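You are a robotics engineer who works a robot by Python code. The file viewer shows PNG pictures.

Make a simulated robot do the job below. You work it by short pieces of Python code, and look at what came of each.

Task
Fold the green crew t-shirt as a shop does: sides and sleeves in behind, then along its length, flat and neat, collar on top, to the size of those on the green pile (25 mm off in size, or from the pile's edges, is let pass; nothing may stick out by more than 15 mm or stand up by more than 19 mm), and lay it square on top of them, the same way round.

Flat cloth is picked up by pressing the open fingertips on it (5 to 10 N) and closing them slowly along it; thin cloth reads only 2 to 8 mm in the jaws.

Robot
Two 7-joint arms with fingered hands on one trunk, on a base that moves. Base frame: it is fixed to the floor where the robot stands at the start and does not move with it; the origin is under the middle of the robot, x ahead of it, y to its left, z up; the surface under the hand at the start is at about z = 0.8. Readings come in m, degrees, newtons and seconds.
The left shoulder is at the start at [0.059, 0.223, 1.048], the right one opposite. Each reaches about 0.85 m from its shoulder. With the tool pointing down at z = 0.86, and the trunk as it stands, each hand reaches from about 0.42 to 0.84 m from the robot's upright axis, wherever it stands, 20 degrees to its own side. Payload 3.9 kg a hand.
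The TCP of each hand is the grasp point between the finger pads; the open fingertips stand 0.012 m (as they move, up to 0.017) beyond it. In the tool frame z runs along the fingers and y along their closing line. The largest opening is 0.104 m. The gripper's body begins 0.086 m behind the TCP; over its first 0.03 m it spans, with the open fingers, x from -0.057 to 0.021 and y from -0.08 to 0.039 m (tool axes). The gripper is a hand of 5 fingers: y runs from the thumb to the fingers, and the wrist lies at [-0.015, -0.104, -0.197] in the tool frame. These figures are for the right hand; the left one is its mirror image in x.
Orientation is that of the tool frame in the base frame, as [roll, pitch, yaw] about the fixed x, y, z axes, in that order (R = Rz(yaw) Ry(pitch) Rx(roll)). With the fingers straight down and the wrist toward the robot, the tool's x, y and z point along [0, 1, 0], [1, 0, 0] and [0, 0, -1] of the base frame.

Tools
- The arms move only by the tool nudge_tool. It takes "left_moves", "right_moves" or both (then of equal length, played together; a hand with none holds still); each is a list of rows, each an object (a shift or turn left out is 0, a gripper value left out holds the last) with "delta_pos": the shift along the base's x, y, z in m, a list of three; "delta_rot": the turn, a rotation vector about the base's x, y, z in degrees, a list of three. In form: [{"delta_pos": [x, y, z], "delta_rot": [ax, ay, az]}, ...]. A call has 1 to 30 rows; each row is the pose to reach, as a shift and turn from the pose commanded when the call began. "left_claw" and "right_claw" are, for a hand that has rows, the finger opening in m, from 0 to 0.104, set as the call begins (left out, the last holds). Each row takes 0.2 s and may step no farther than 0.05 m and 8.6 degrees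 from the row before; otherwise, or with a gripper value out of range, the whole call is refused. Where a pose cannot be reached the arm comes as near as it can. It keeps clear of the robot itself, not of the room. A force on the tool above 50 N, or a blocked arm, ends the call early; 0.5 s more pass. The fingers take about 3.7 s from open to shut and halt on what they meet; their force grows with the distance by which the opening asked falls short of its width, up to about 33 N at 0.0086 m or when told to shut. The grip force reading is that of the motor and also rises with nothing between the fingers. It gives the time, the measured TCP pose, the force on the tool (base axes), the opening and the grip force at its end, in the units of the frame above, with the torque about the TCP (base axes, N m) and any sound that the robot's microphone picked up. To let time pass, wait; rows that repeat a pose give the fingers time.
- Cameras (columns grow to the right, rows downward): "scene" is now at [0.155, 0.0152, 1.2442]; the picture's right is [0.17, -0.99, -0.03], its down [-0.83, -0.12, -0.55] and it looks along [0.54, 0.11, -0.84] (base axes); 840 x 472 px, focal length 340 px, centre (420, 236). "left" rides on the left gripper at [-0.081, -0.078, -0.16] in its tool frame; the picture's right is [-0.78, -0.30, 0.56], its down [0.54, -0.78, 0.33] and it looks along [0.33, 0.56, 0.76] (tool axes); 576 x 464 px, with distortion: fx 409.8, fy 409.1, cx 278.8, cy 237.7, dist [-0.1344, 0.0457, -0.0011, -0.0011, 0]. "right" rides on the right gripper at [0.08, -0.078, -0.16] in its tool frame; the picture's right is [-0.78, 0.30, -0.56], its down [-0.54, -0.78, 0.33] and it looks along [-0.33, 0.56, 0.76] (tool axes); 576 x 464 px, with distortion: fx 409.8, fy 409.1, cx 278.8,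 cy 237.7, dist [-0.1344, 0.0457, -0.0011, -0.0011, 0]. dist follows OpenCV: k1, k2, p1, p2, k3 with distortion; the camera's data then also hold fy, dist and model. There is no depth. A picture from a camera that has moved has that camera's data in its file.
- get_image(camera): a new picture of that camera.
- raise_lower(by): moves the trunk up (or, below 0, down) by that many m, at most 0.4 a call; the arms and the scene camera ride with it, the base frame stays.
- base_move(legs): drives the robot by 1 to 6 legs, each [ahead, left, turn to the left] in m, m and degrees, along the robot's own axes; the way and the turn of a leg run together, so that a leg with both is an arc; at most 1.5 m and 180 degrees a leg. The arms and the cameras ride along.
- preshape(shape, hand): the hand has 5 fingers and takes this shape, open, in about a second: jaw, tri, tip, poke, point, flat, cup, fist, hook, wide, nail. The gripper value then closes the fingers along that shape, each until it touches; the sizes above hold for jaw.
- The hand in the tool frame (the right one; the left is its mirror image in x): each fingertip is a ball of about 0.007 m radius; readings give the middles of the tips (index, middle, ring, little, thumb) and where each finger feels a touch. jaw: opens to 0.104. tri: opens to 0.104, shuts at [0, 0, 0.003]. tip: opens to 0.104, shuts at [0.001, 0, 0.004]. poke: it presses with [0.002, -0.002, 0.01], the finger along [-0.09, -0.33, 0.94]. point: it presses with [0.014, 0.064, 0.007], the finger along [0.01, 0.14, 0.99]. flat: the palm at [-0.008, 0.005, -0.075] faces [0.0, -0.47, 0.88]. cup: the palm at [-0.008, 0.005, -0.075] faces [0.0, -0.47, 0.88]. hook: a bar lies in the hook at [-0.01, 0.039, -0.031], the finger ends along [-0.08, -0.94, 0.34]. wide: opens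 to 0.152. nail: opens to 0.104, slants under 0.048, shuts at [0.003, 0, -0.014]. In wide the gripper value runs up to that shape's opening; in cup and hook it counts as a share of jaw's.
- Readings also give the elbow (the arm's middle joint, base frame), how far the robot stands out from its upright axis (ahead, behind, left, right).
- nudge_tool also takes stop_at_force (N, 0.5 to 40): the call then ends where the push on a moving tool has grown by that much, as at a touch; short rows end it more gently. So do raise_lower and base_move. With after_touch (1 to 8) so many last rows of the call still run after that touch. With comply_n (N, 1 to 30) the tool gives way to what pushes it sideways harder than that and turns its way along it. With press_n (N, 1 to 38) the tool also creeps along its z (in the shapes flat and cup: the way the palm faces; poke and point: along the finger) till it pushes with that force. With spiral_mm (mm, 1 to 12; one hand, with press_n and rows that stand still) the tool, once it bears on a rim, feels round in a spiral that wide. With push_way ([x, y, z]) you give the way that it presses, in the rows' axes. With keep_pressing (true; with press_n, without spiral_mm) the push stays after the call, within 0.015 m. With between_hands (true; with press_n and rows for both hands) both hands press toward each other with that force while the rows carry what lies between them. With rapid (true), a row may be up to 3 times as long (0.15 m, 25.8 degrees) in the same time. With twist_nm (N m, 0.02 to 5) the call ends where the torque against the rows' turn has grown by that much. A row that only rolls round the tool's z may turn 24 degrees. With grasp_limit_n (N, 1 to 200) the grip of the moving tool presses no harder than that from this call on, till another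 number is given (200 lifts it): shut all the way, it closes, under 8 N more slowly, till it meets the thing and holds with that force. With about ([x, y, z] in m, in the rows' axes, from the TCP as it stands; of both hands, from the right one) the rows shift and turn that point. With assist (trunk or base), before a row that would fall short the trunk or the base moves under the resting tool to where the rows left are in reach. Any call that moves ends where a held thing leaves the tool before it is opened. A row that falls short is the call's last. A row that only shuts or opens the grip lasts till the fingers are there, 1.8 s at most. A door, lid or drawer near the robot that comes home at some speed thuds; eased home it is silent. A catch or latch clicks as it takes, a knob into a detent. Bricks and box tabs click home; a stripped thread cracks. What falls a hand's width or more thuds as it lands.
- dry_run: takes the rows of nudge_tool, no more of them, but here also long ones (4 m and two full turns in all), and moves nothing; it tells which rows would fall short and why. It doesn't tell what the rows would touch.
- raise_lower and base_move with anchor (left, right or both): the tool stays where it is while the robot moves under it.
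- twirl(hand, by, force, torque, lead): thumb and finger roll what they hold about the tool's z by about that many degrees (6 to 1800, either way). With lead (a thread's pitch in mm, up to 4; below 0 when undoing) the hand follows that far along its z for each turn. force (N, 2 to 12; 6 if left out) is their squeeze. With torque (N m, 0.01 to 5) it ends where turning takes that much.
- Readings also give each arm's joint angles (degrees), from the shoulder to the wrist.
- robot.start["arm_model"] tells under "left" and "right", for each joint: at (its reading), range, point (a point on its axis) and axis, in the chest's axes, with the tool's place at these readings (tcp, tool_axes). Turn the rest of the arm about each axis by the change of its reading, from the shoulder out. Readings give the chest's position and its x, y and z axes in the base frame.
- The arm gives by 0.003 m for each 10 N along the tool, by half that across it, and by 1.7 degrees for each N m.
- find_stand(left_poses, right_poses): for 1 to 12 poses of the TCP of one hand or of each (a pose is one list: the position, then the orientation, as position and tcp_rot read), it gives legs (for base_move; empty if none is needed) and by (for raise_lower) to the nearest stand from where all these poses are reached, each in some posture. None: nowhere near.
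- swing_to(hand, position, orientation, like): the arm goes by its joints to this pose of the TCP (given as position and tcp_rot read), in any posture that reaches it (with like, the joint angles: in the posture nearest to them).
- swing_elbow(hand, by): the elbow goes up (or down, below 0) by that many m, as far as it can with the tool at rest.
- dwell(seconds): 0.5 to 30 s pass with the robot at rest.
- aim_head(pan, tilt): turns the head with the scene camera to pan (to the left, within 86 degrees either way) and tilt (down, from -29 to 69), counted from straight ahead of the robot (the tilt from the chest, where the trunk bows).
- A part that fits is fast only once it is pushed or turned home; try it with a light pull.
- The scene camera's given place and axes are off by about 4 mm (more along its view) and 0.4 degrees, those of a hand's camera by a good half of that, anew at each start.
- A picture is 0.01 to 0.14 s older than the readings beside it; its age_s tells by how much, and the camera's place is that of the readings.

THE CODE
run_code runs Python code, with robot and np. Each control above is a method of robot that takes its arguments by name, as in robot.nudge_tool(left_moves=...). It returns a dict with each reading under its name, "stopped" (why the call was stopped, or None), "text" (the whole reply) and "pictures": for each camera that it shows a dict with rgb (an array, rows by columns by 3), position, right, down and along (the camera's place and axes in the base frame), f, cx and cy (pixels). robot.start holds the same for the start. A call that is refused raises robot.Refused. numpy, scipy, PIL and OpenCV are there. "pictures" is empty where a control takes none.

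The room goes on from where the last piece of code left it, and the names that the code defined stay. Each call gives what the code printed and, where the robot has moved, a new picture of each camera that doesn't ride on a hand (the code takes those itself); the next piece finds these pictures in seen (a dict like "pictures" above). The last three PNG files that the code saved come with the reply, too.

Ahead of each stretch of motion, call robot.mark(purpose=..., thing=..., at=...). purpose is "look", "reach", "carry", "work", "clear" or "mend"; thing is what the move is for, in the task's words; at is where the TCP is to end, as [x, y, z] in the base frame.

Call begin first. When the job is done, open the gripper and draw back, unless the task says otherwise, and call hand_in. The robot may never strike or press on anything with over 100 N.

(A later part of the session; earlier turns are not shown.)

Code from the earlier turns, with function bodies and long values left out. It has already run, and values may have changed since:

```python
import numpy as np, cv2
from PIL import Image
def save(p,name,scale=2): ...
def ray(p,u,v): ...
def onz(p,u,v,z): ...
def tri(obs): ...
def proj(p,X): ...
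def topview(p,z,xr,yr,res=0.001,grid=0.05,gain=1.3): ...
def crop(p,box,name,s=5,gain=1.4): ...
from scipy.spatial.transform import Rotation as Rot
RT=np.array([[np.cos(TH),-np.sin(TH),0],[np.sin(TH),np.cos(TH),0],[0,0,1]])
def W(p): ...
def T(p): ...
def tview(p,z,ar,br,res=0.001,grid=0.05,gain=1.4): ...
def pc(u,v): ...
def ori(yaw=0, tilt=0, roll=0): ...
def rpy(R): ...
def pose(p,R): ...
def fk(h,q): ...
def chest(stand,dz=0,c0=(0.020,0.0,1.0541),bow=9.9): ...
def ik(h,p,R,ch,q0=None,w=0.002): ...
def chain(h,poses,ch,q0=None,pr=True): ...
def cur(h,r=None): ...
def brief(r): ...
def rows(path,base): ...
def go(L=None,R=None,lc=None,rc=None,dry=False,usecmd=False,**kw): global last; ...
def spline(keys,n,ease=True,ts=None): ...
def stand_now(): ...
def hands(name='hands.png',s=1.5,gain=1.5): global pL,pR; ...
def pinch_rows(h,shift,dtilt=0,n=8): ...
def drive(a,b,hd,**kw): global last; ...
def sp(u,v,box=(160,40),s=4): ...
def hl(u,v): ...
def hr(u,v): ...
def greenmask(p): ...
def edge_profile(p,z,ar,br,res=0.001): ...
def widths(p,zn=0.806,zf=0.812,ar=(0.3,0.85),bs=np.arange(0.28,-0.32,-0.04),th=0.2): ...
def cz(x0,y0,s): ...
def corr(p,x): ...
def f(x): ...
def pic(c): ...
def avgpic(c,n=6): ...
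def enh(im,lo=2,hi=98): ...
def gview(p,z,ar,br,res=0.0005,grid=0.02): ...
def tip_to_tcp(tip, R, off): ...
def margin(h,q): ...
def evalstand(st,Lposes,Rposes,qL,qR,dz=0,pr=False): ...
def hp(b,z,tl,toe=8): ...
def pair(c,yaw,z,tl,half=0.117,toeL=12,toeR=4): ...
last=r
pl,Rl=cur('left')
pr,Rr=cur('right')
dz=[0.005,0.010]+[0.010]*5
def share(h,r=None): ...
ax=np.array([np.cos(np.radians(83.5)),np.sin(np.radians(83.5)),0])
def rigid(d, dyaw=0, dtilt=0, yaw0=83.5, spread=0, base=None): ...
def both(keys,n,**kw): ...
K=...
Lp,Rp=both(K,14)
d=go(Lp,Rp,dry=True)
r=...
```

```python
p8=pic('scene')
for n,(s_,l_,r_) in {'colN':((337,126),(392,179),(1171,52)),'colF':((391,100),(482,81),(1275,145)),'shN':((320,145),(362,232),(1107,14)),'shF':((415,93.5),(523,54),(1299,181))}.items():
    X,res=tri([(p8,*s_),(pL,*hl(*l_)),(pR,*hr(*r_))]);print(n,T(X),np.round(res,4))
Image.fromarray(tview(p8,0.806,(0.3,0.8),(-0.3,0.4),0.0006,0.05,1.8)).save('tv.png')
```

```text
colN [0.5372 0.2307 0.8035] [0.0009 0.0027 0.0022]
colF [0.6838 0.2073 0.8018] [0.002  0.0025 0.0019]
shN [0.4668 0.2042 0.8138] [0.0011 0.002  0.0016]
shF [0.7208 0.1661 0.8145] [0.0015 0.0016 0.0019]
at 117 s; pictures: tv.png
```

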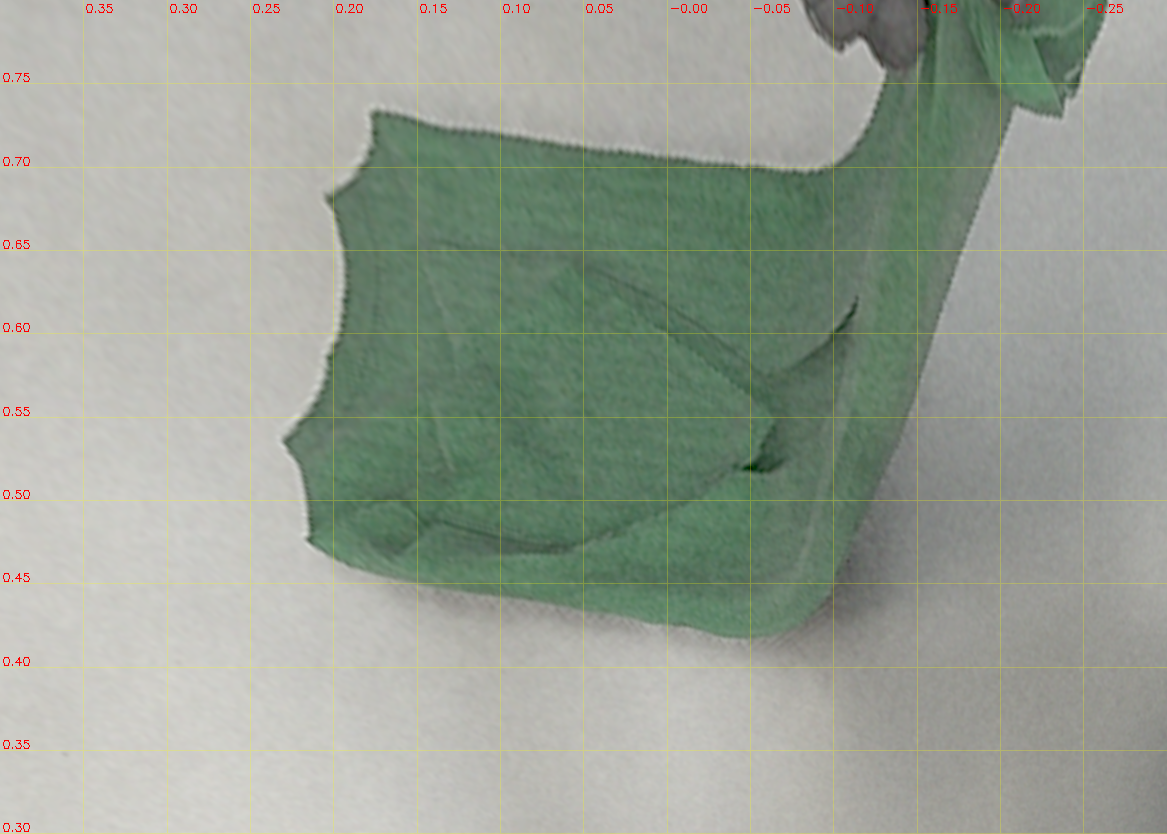

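```python
TIP=np.array([0.6105,0.219]); AX=np.array([np.cos(np.radians(82)),np.sin(np.radians(82))]); NX=np.array([AX[1],-AX[0]])
def uv_(p): d=np.array(p[:2])-TIP; return d@AX,d@NX
K=[rigid(np.array([0.017,0.0,-0.085]),0,0,82)]
Lp,Rp=both(K,5)
d=go(Lp,Rp,dry=True)
if 'every row' in d['text']:
    r=go(Lp,Rp)
    a0,b0,h0=stand_now()
    r=drive(a0+0.018,b0+0.234,h0)
    m=0.5*(cur('left')[0]+cur('right')[0]); print('u,n',uv_(m),'h',m[2]-0.8)
    hands()
    p8=pic('scene');Image.fromarray(tview(p8,0.806,(0.3,0.8),(-0.3,0.4),0.0006,0.05,1.8)).save('tv.png')
```

```text
every row is in reach
left fingertips at the last pose, as now bent (base frame): [[0.47, -0.149, 0.998], [0.454, -0.146, 0.998], [0.436, -0.145, 1.003], [0.423, -0.14, 1.015], [0.461, -0.164, 1.0]]
right fingertips at the last pose, as now bent (base frame): [[0.692, -0.139, 0.997], [0.71, -0.136, 0.995], [0.727, -0.137, 1.0], [0.741, -0.133, 1.013], [0.702, -0.154, 0.998]]
t 118.7 stopped None
  left [ 0.426  -0.2354  1.0031] yaw,tilt,roll [67.   0.2  0.1] F [ 0.   0.1 -0.1] w 0.0 gf 33.2 q [ 139  -12  -96   87   99 -101  124]
  right [ 0.6598 -0.2688  1.0016] yaw,tilt,roll [86.4 -0.3  0. ] F [-0.4 -0.1 -0.3] w 0.0 gf 32.5 q [100  54 -61  81  99 -85 -21]
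  | left joints allow a turn about the tool's z of: [210.0, -10.0]
  | right joints allow a turn about the tool's z of: [180.0, -60.0]
leg [0.1533481078176726, 0.17766360862241729, 0.0]
t 121.1 stopped None
  left [0.4458 0.0012 1.0021] yaw,tilt,roll [67.1  0.1  0.1] F [ 0.   0.2 -0.2] w 0.0 gf 32.9 q [ 139  -12  -96   87   99 -101  124]
  right [ 0.6797 -0.0314  1.0006] yaw,tilt,roll [86.4 -0.2  0.1] F [-0.8 -0.4 -0.8] w 0.0 gf 33.4 q [100  54 -61  81  99 -85 -21]
stand (np.float64(0.046900612553737064), np.float64(-0.1330448891994136), 36.400000000000006)
u,n (np.float64(-0.23848298124583267), np.float64(-0.014717267806091106)) h 0.20134999999999992
at 122 s; pictures: scene, hands.png, tv.png
```

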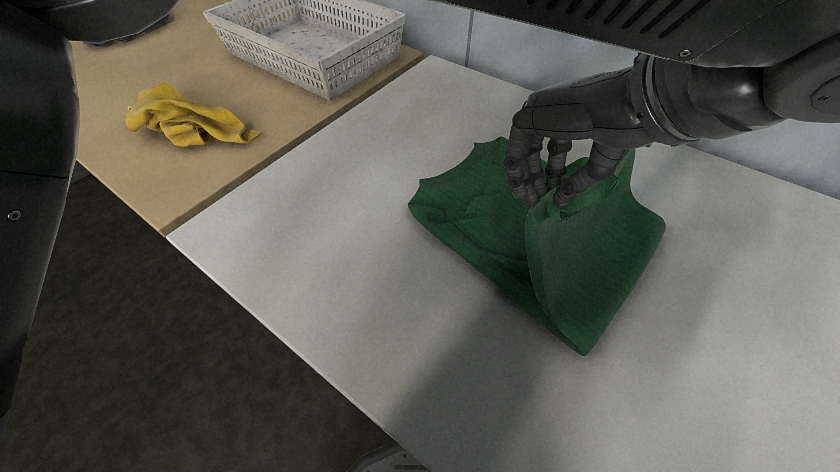

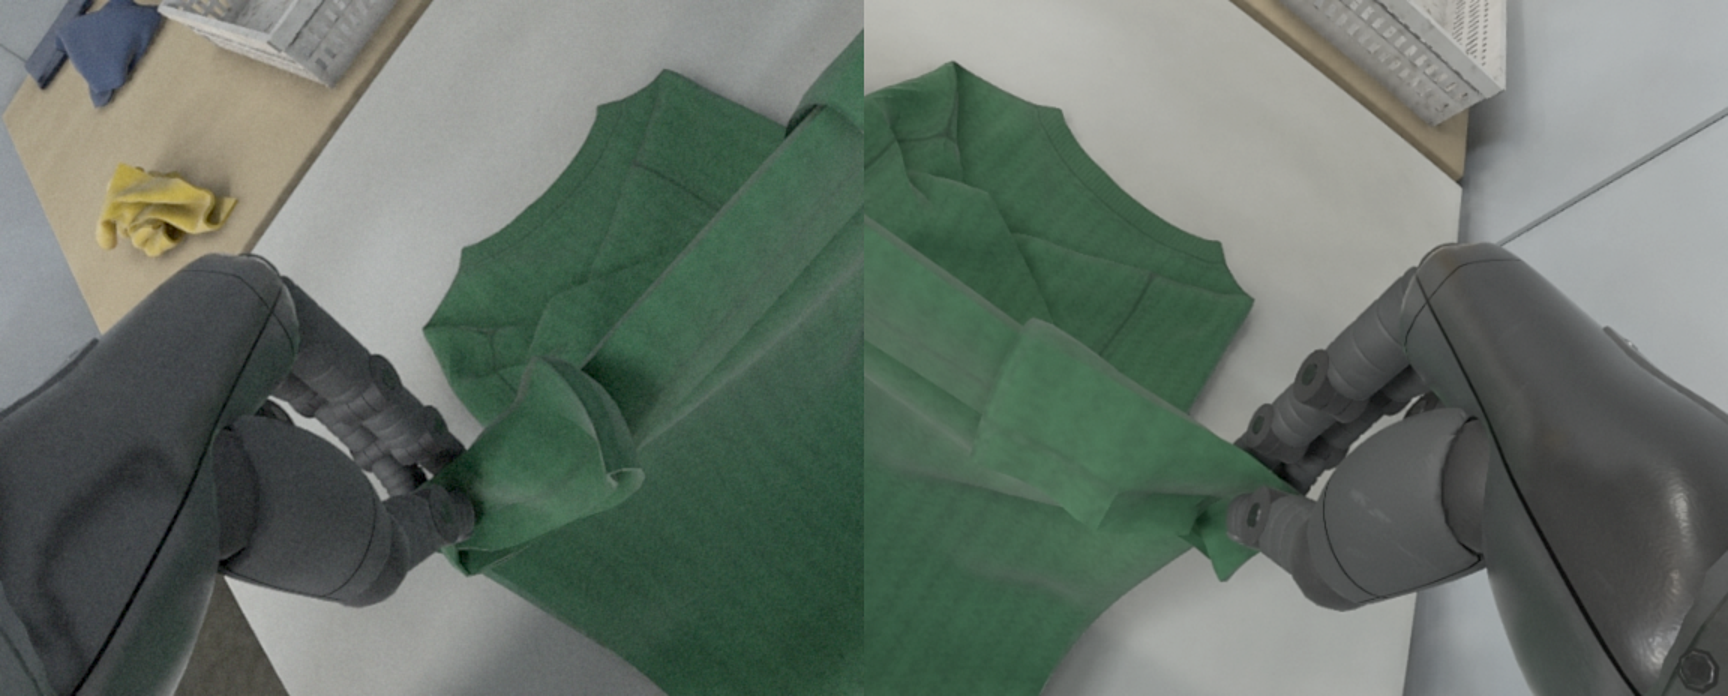

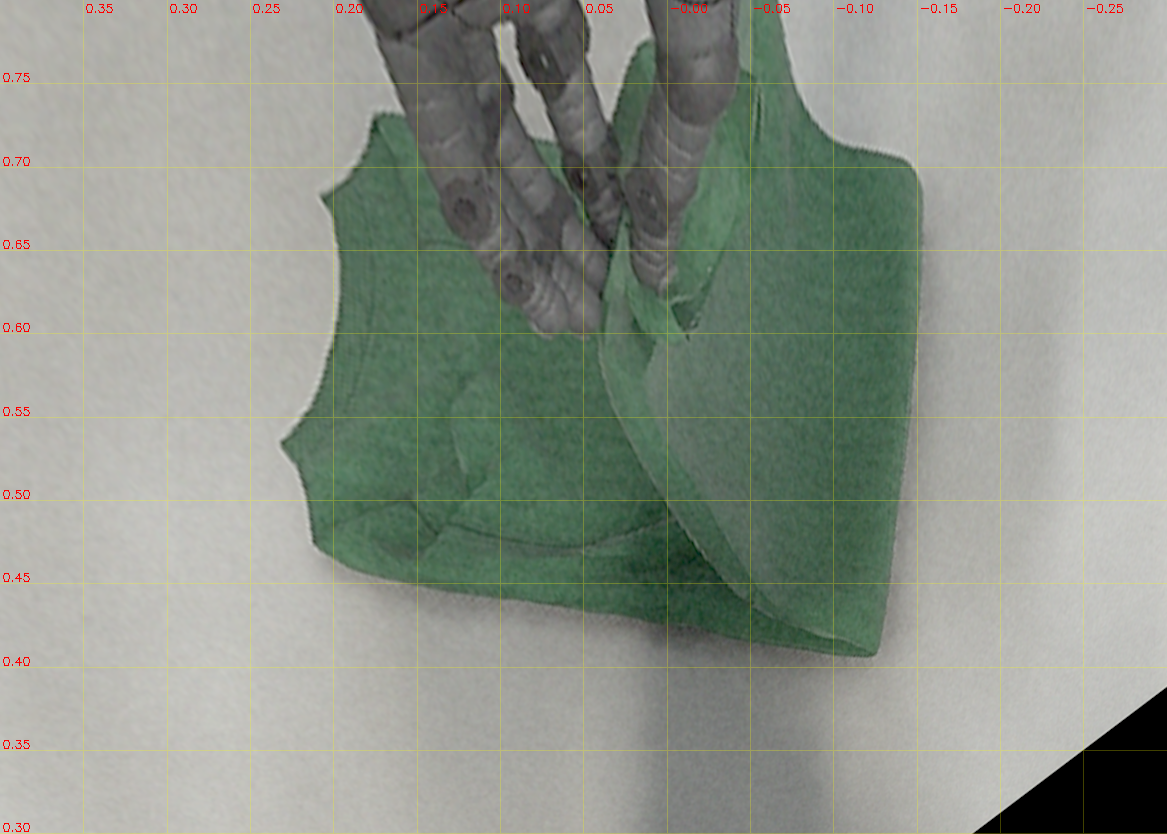

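```python
TIP=np.array([0.6105,0.221])
m=0.5*(cur('left')[0]+cur('right')[0])
def at_u(u,n,h): return np.r_[TIP+u*AX+n*NX,0.8+h]-m
for tl in (-28,-22,-15):
    K=[rigid(at_u(-0.155,-0.012,0.128),-0.7,tl*0.45,82),rigid(at_u(-0.07,-0.010,0.05),-1.3,tl,82)]
    Lp,Rp=both(K,11)
    d=go(Lp,Rp,dry=True)
    if 'every row' in d['text']:
        r=go(Lp,Rp); hands()
        p8=pic('scene');Image.fromarray(tview(p8,0.81,(0.3,0.8),(-0.3,0.4),0.0006,0.05,1.8)).save('tv.png')
        break
```

```text
right hand would fall short: row 10, 11 (row 10: the arm is stretched; short by 0.008 m and 1.0 degrees; the last pose is in reach with the trunk moved by -0.1 m; with assist the robot looks for a place from which the rows are in reach)
left fingertips at the last pose, as now bent (base frame): [[0.441, 0.257, 0.846], [0.425, 0.259, 0.844], [0.407, 0.263, 0.848], [0.393, 0.273, 0.856], [0.432, 0.244, 0.854]]
right fingertips at the last pose, as now bent (base frame): [[0.663, 0.263, 0.845], [0.681, 0.264, 0.842], [0.698, 0.266, 0.848], [0.712, 0.275, 0.858], [0.672, 0.25, 0.853]]
every row is in reach
left fingertips at the last pose, as now bent (base frame): [[0.441, 0.257, 0.846], [0.425, 0.26, 0.844], [0.407, 0.263, 0.848], [0.393, 0.272, 0.858], [0.432, 0.244, 0.853]]
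right fingertips at the last pose, as now bent (base frame): [[0.663, 0.263, 0.845], [0.681, 0.265, 0.843], [0.698, 0.266, 0.848], [0.712, 0.274, 0.859], [0.672, 0.249, 0.852]]
t 125.3 stopped None
  left [0.4742 0.171  0.8512] yaw,tilt,roll [ 64.8 -20.9  -5.9] F [-0.1  0.   0. ] w 0.0 gf 32.6 q [110  16 -99  90  83 -82 107]
  right [0.7079 0.1333 0.8497] yaw,tilt,roll [ 85.5 -22.    1.6] F [-0.3 -0.6 -1.2] w 0.0 gf 33.1 q [100   5 -72  14  84 -84 -40]
  | left joints allow a turn about the tool's z of: [170.0, -80.0]
  | right joints allow a turn about the tool's z of: [100.0, 0.0]
at 125 s; pictures: scene, hands.png, tv.png
```

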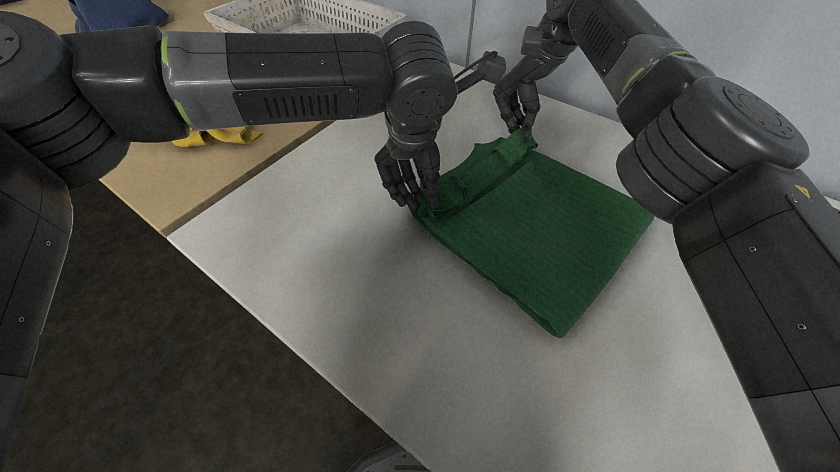

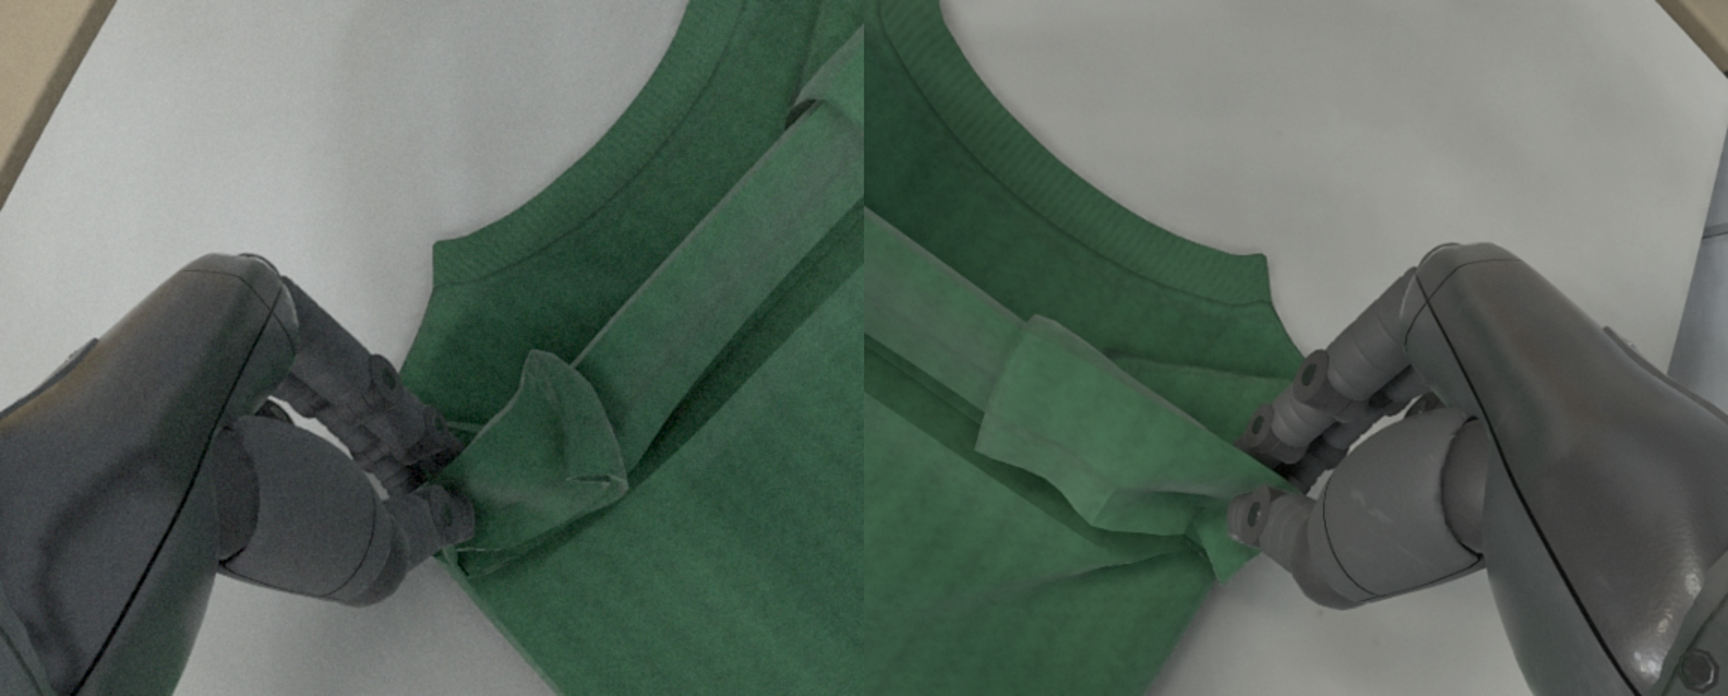

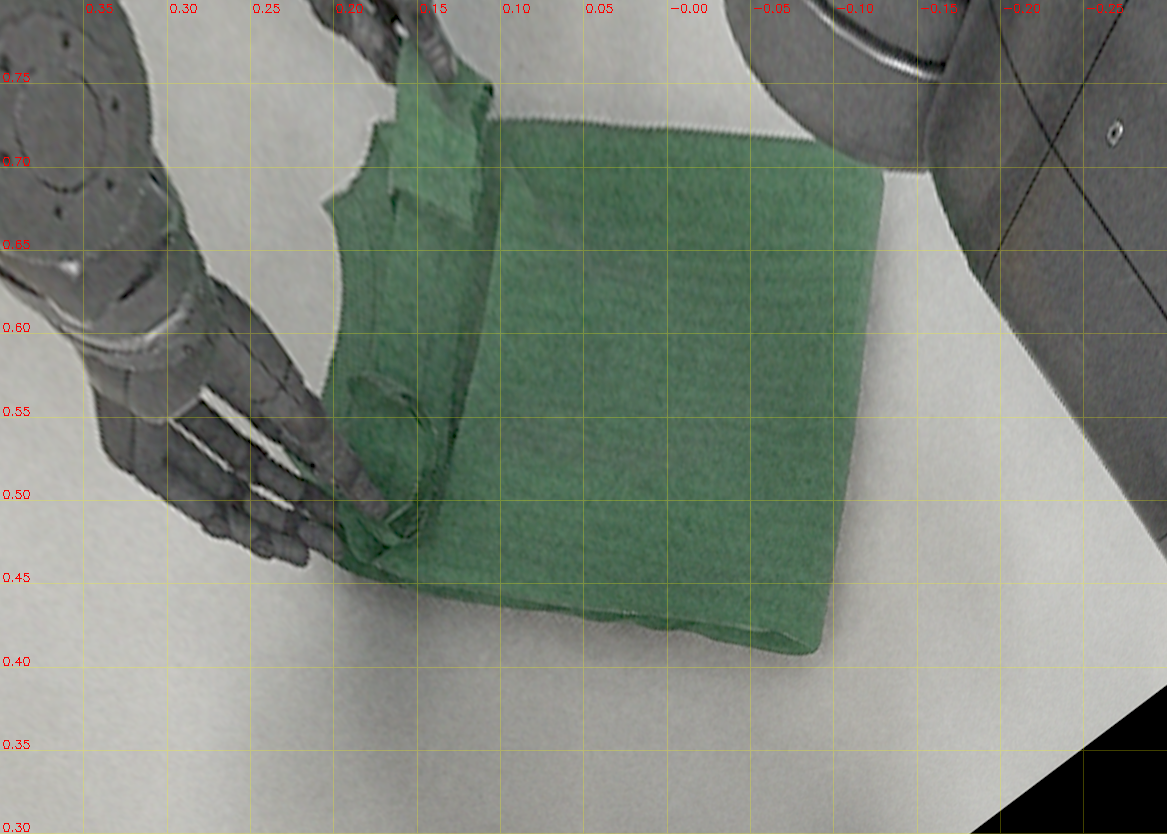

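```python
robot.mark(purpose="mend",thing="green crew t-shirt, set the length fold farther out",at=[float(x) for x in W([0.70,0.085,0.85])])
m=0.5*(cur('left')[0]+cur('right')[0])
K=[rigid(at_u(-0.16,-0.011,0.145),0.3,8,82),rigid(at_u(-0.25,-0.012,0.24),0.6,15,82),rigid(at_u(-0.292,-0.012,0.275),0.8,19,82),rigid(at_u(-0.298,-0.012,0.255),0.8,19,82)]
Lp,Rp=both(K,15)
d=go(Lp,Rp,dry=True)
def foldline(p,z=0.812):
    xs,ys,mm=edge_profile(p,z,(0.38,0.74),(-0.3,0.1))
    out=[]
    for a in (0.45,0.5,0.55,0.6,0.65):
        i=np.argmin(abs(xs-a)); j=np.where(mm[i]>0.2)[0]
        if len(j): out.append((a,round(ys[j[-1]],3),round(uv_([a,ys[j[-1]]])[0],3)))
    print([tuple(float(x) for x in o) for o in out])
if 'every row' in d['text']:
    r=go(Lp,Rp); hands()
    p8=pic('scene');foldline(p8)
```

```text
left hand would fall short: row 13, 14, 15 (row 13: the arm would meet the robot's body; short by 0.007 m and 1.0 degrees; no clear posture reaches the last pose from here; it does with the base -0.071 m ahead and -0.071 to the left; with assist the robot looks for a place from which the rows are in reach)
left fingertips at the last pose, as now bent (base frame): [[0.449, 0.031, 1.052], [0.434, 0.033, 1.051], [0.415, 0.034, 1.056], [0.402, 0.04, 1.067], [0.441, 0.015, 1.053]]
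right fingertips at the last pose, as now bent (base frame): [[0.671, 0.039, 1.05], [0.689, 0.042, 1.048], [0.706, 0.041, 1.053], [0.721, 0.046, 1.066], [0.681, 0.024, 1.052]]
at 125 s; pictures: scene
```

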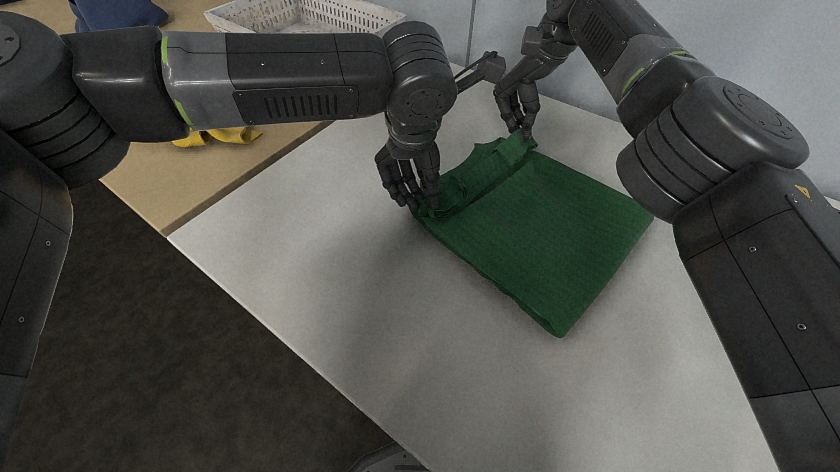

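```python
for tl in (12,7,2):
    K=[rigid(at_u(-0.16,-0.011,0.145),0.3,tl*0.4,82),rigid(at_u(-0.25,-0.012,0.24),0.6,tl*0.8,82),rigid(at_u(-0.292,-0.012,0.275),0.8,tl,82),rigid(at_u(-0.298,-0.012,0.255),0.8,tl,82)]
    Lp,Rp=both(K,15)
    d=go(Lp,Rp,dry=True)
    if 'every row' in d['text']:
        r=go(Lp,Rp); hands()
        p8=pic('scene');foldline(p8)
        break
```

```text
every row is in reach
left fingertips at the last pose, as now bent (base frame): [[0.449, 0.03, 1.051], [0.434, 0.033, 1.05], [0.415, 0.034, 1.055], [0.402, 0.041, 1.066], [0.441, 0.015, 1.055]]
right fingertips at the last pose, as now bent (base frame): [[0.671, 0.038, 1.05], [0.689, 0.041, 1.048], [0.706, 0.041, 1.053], [0.721, 0.047, 1.065], [0.681, 0.024, 1.054]]
t 129.6 stopped None
  left [ 0.4401 -0.0548  1.056 ] yaw,tilt,roll [66.2 -9.7 -2. ] F [ 0.1  0.4 -0.1] w 0.0 gf 32.5 q [145 -15 -92  78 111 -99 120]
  right [ 0.6737 -0.089   1.0544] yaw,tilt,roll [ 85.9 -10.2   1.2] F [-0.3 -0.6 -0.4] w 0.0 gf 33.0 q [ 110   53  -63   75  100 -101  -21]
  | left joints allow a turn about the tool's z of: [200.0, 0.0]
  | right joints allow a turn about the tool's z of: [160.0, -40.0]
[(0.45, -0.116, -0.356), (0.5, -0.124, -0.357), (0.55, -0.13, -0.356), (0.6, -0.136, -0.355), (0.65, -0.14, -0.352)]
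at 130 s; pictures: scene, hands.png
```

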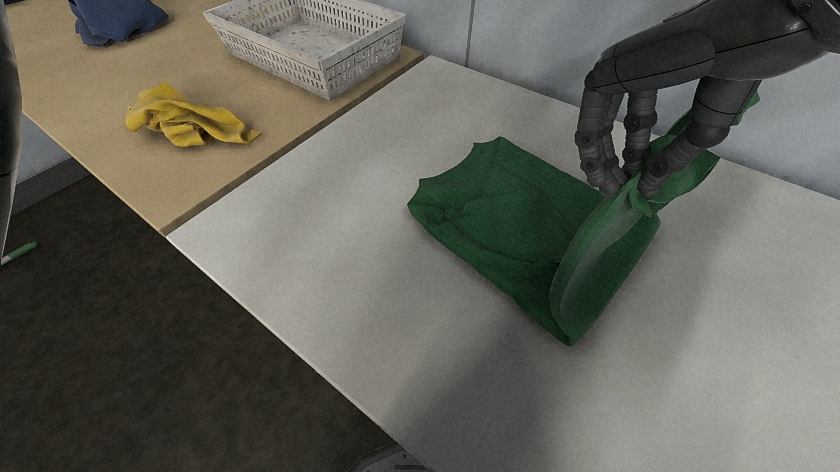

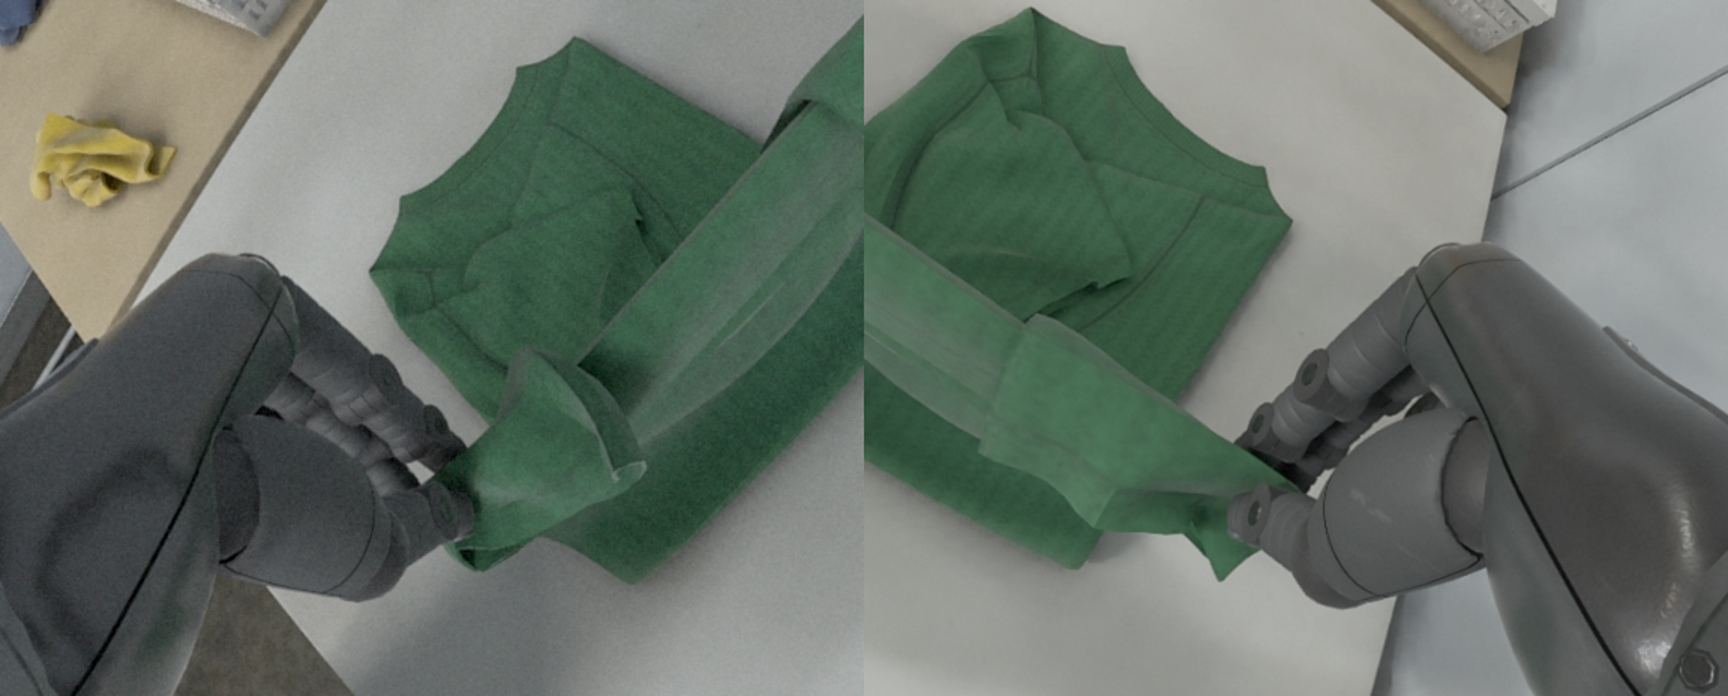

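```python
robot.mark(purpose="work",thing="green crew t-shirt, fold along its length",at=[float(x) for x in W([0.70,0.085,0.85])])
m=0.5*(cur('left')[0]+cur('right')[0])
for tl in (-22,-16,-10):
    K=[rigid(at_u(-0.268,-0.012,0.2),-0.1,tl*0.2,82),rigid(at_u(-0.20,-0.012,0.127),-0.3,tl*0.55,82),rigid(at_u(-0.115,-0.012,0.05),-0.5,tl,82)]
    Lp,Rp=both(K,14)
    d=go(Lp,Rp,dry=True)
    if 'every row' in d['text']:
        r=go(Lp,Rp); hands()
        p8=pic('scene');foldline(p8)
        Image.fromarray(tview(p8,0.81,(0.3,0.8),(-0.3,0.4),0.0006,0.05,1.8)).save('tv.png')
        break
```

```text
every row is in reach
left fingertips at the last pose, as now bent (base frame): [[0.442, 0.211, 0.845], [0.422, 0.215, 0.844], [0.407, 0.217, 0.847], [0.394, 0.228, 0.854], [0.432, 0.2, 0.853]]
right fingertips at the last pose, as now bent (base frame): [[0.663, 0.218, 0.845], [0.681, 0.22, 0.842], [0.698, 0.221, 0.847], [0.712, 0.232, 0.856], [0.672, 0.206, 0.854]]
t 134.2 stopped None
  left [0.4664 0.1265 0.8511] yaw,tilt,roll [ 63.8 -30.6  -8.7] F [-0.6  0.3  0. ] w 0.0 gf 33.3 q [ 111   15 -100   91   92  -77  108]
  right [0.6995 0.0896 0.8496] yaw,tilt,roll [ 86.  -32.    2.7] F [-0.4 -0.7 -0.9] w 0.0 gf 32.8 q [100  10 -76  23  82 -92 -35]
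  | left joints allow a turn about the tool's z of: [180.0, -80.0]
  | right joints allow a turn about the tool's z of: [100.0, 0.0]
[(0.45, -0.112, -0.352), (0.5, -0.121, -0.354), (0.55, -0.129, -0.355), (0.6, -0.134, -0.353), (0.65, -0.214, -0.425)]
at 136 s; pictures: scene, hands.png, tv.png
```

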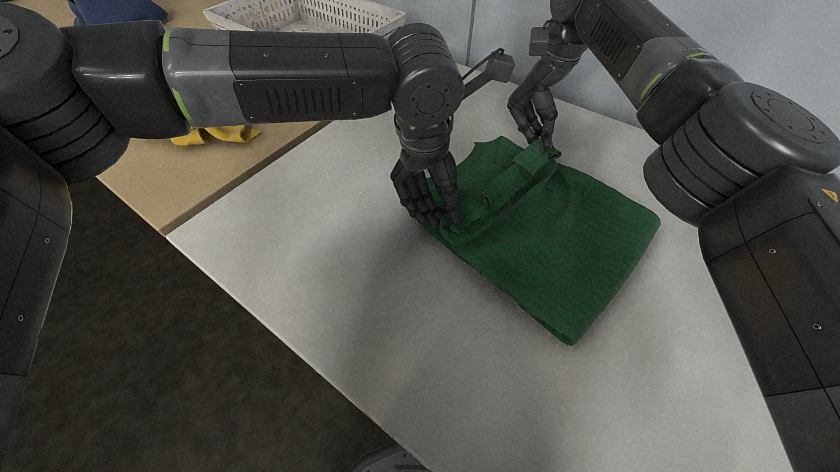

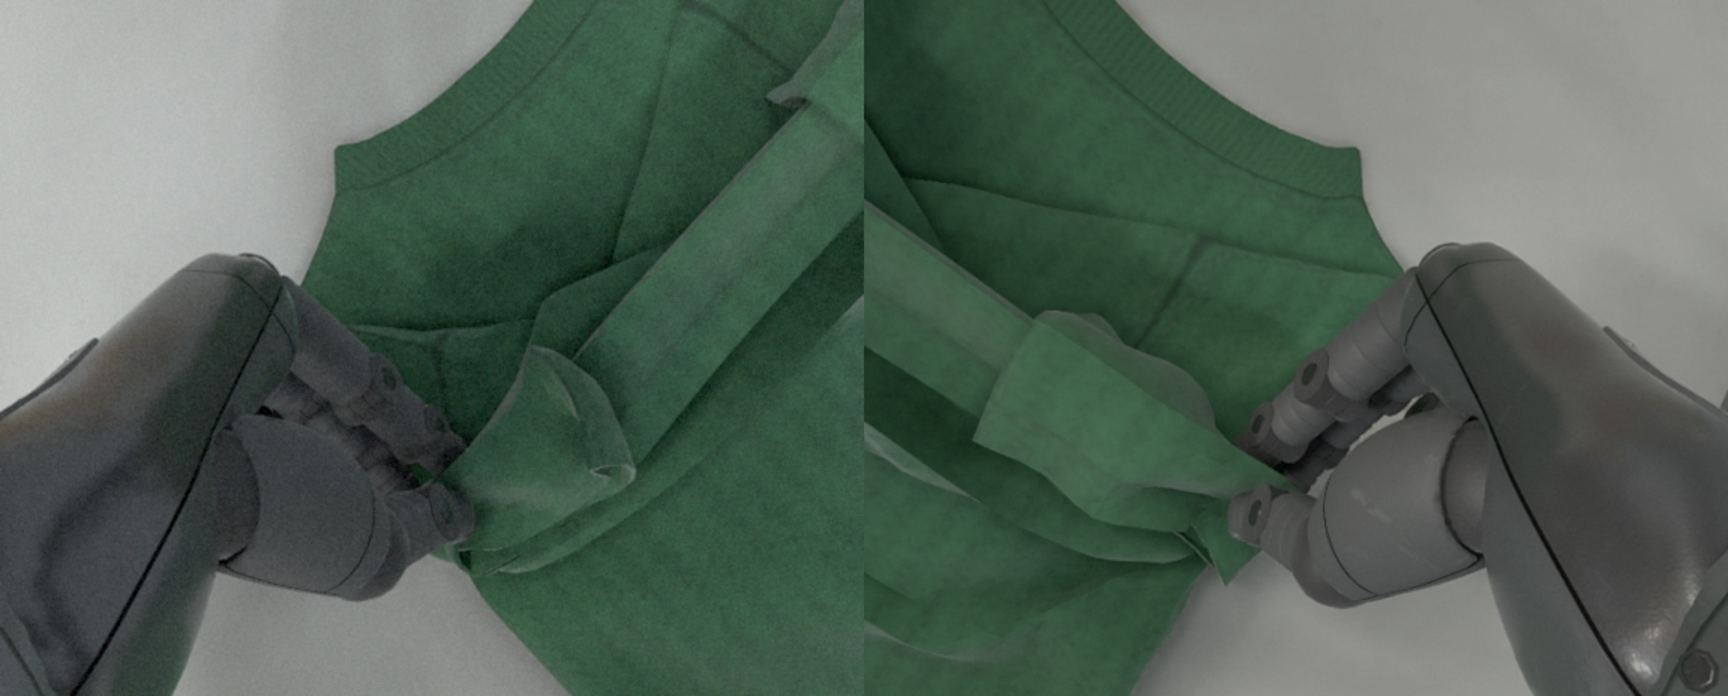

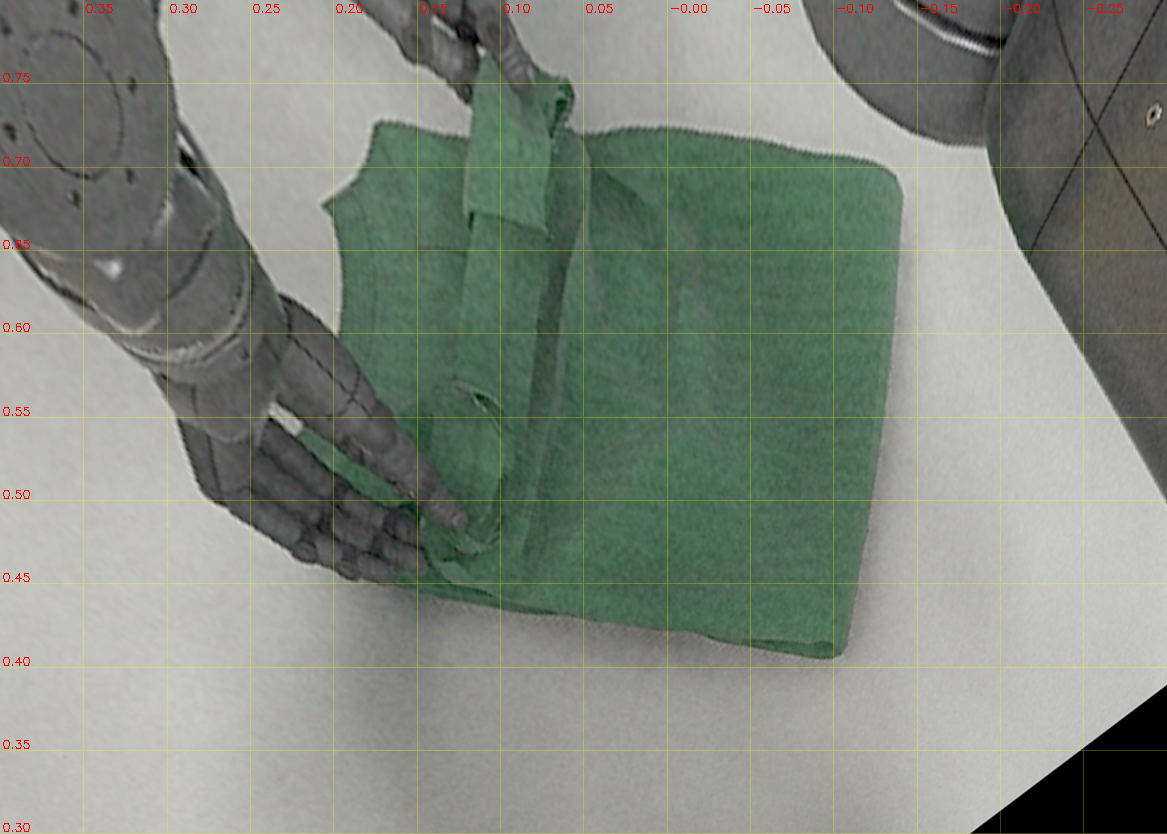

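```python
robot.mark(purpose="clear",thing="green crew t-shirt, let the hem go",at=[float(x) for x in W([0.705,0.125,0.842])])
m=0.5*(cur('left')[0]+cur('right')[0])
K=[rigid(at_u(-0.098,-0.012,0.047),0,7,82),rigid(at_u(-0.075,-0.012,0.042),0,24,82)]
Lp,Rp=both(K,8)
d=go(Lp,Rp,dry=True)
if 'every row' in d['text']:
    r=go(Lp,Rp,0.04,0.04); hands()
    p8=pic('scene');foldline(p8)
    Image.fromarray(tview(p8,0.81,(0.3,0.8),(-0.3,0.4),0.0006,0.05,1.8)).save('tv.png')
```

```text
every row is in reach
left fingertips at the last pose, as now bent (base frame): [[0.439, 0.254, 0.837], [0.42, 0.257, 0.838], [0.404, 0.259, 0.841], [0.391, 0.265, 0.853], [0.43, 0.239, 0.84]]
right fingertips at the last pose, as now bent (base frame): [[0.66, 0.261, 0.837], [0.678, 0.264, 0.834], [0.695, 0.263, 0.839], [0.71, 0.268, 0.851], [0.67, 0.247, 0.84]]
t 139.0 stopped None
  left [0.4723 0.1667 0.8427] yaw,tilt,roll [66.2 -7.6 -1.4] F [-0.2  0.2  0. ] w 0.0421 gf 0.0 q [ 117    9 -109   94   78  -84  117]
  right [0.7048 0.1301 0.84  ] yaw,tilt,roll [85.6 -8.2  1.1] F [-0.1 -0.7 -0.2] w 0.0417 gf 0.1 q [ 93  24 -70  49  88 -73 -28]
  | left joints allow a turn about the tool's z of: [200.0, -100.0]
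  | right joints allow a turn about the tool's z of: [120.0, -20.0]
[(0.45, -0.113, -0.353), (0.5, -0.121, -0.354), (0.55, -0.129, -0.355), (0.6, -0.134, -0.353), (0.65, -0.138, -0.35)]
at 139 s; pictures: scene, hands.png, tv.png
```

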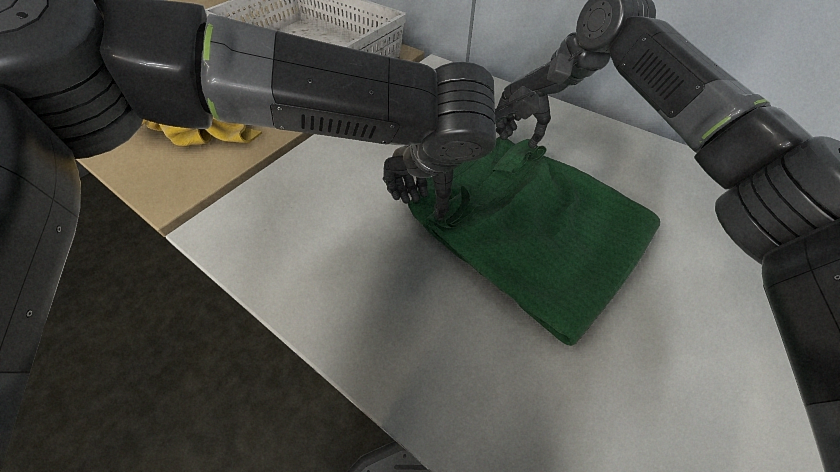

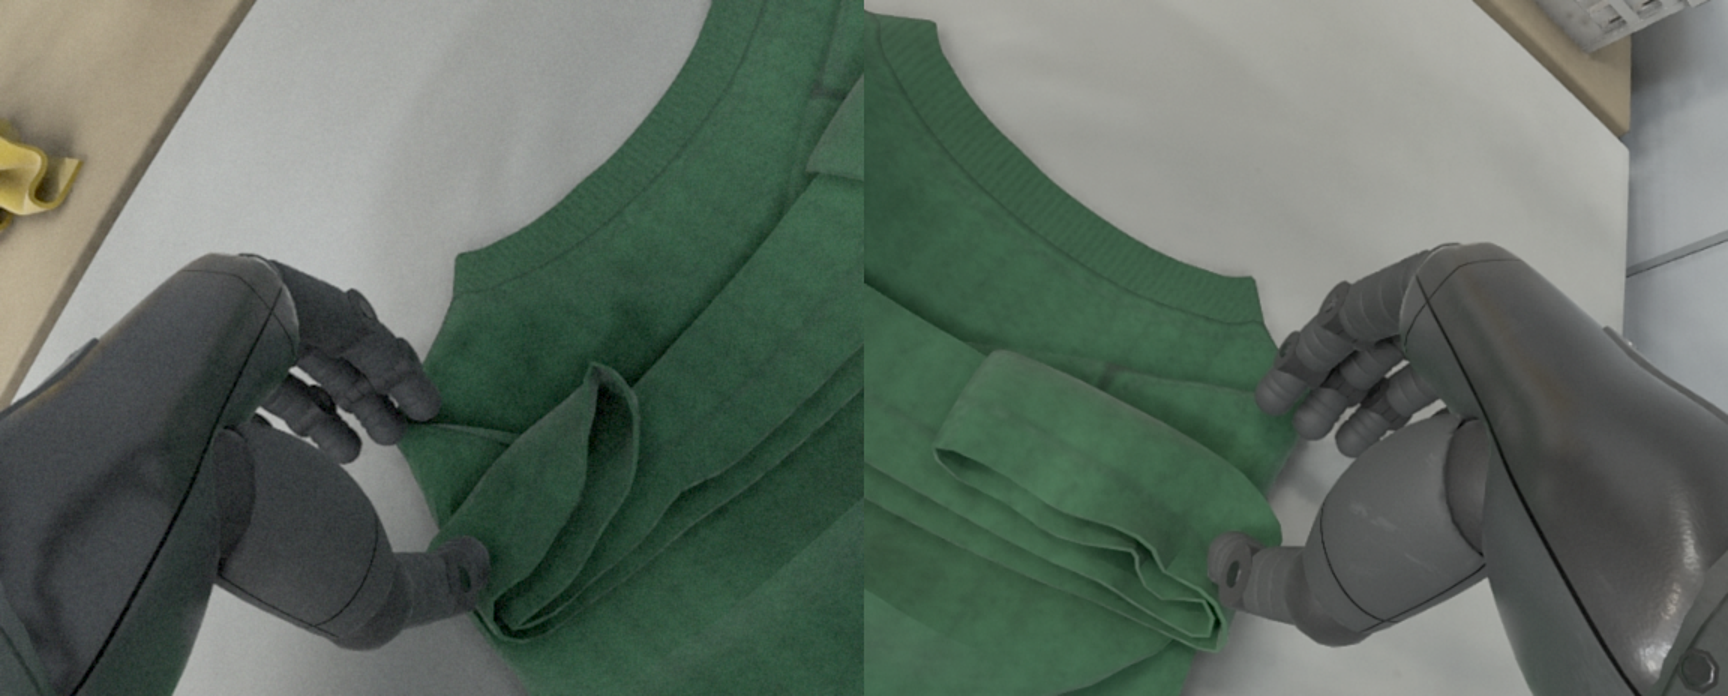

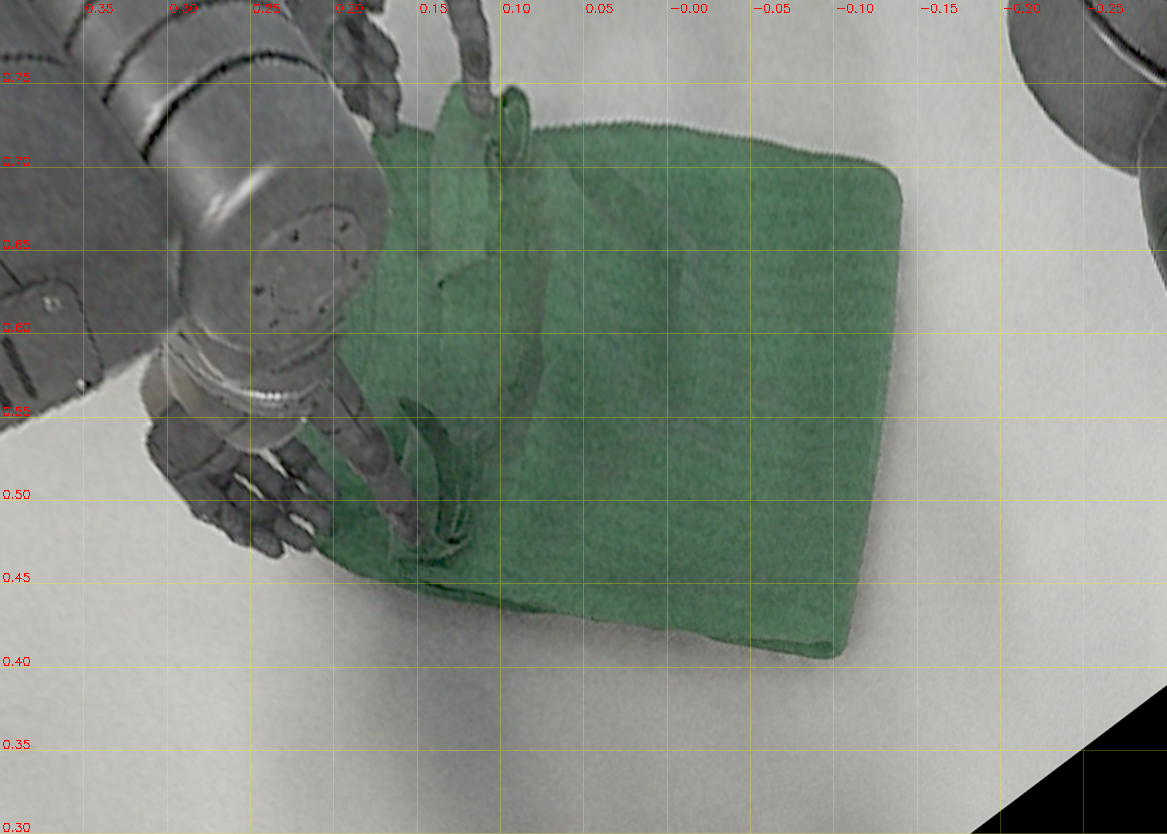

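```python
robot.mark(purpose="work",thing="green crew t-shirt, brush the hem flat",at=[float(x) for x in W([0.70,0.22,0.845])])
m=0.5*(cur('left')[0]+cur('right')[0])
K1=[rigid(at_u(-0.09,-0.012,0.062),0,10,82,-0.012),rigid(at_u(-0.122,-0.012,0.055),0,20,82,-0.024),rigid(at_u(-0.125,-0.012,0.040),0,23,82,-0.026)]
L1,R1=both(K1,9)
K2=[K1[-1],rigid(at_u(-0.085,-0.012,0.0395),0,23,82,-0.026),rigid(at_u(-0.05,-0.012,0.040),0,23,82,-0.026)]
L2=spline([k[0] for k in K2],7);R2=spline([k[1] for k in K2],7)
d=go(L1+L2,R1+R2,dry=True)
if 'every row' in d['text']:
    r=go(L1+L2,R1+R2); hands()
    p8=pic('scene');foldline(p8)
    Image.fromarray(tview(p8,0.81,(0.3,0.8),(-0.3,0.4),0.0006,0.05,1.8)).save('tv.png')
```

```text
every row is in reach
left fingertips at the last pose, as now bent (base frame): [[0.454, 0.304, 0.845], [0.438, 0.307, 0.845], [0.422, 0.31, 0.85], [0.409, 0.311, 0.864], [0.437, 0.251, 0.831]]
right fingertips at the last pose, as now bent (base frame): [[0.644, 0.311, 0.842], [0.661, 0.312, 0.843], [0.677, 0.314, 0.847], [0.693, 0.314, 0.859], [0.656, 0.258, 0.829]]
t 142.8 stopped None
  left [0.4881 0.19   0.8413] yaw,tilt,roll [65.9 14.5  4.9] F [ 0.1 -0.1  0.1] w 0.0417 gf 0.2 q [ 109    2 -107   92   56 -103  118]
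  right [0.6948 0.1564 0.8389] yaw,tilt,roll [85.7 15.1 -0.3] F [ 0.  -0.4  0.2] w 0.0417 gf 0.1 q [ 81  34 -62  67  91 -51 -29]
  | left joints allow a turn about the tool's z of: [220.0, -80.0]
  | right joints allow a turn about the tool's z of: [150.0, -40.0]
[(0.45, -0.099, -0.339), (0.5, -0.11, -0.343), (0.55, -0.117, -0.343), (0.6, -0.122, -0.341), (0.65, -0.127, -0.339)]
at 143 s; pictures: scene, hands.png, tv.png
```

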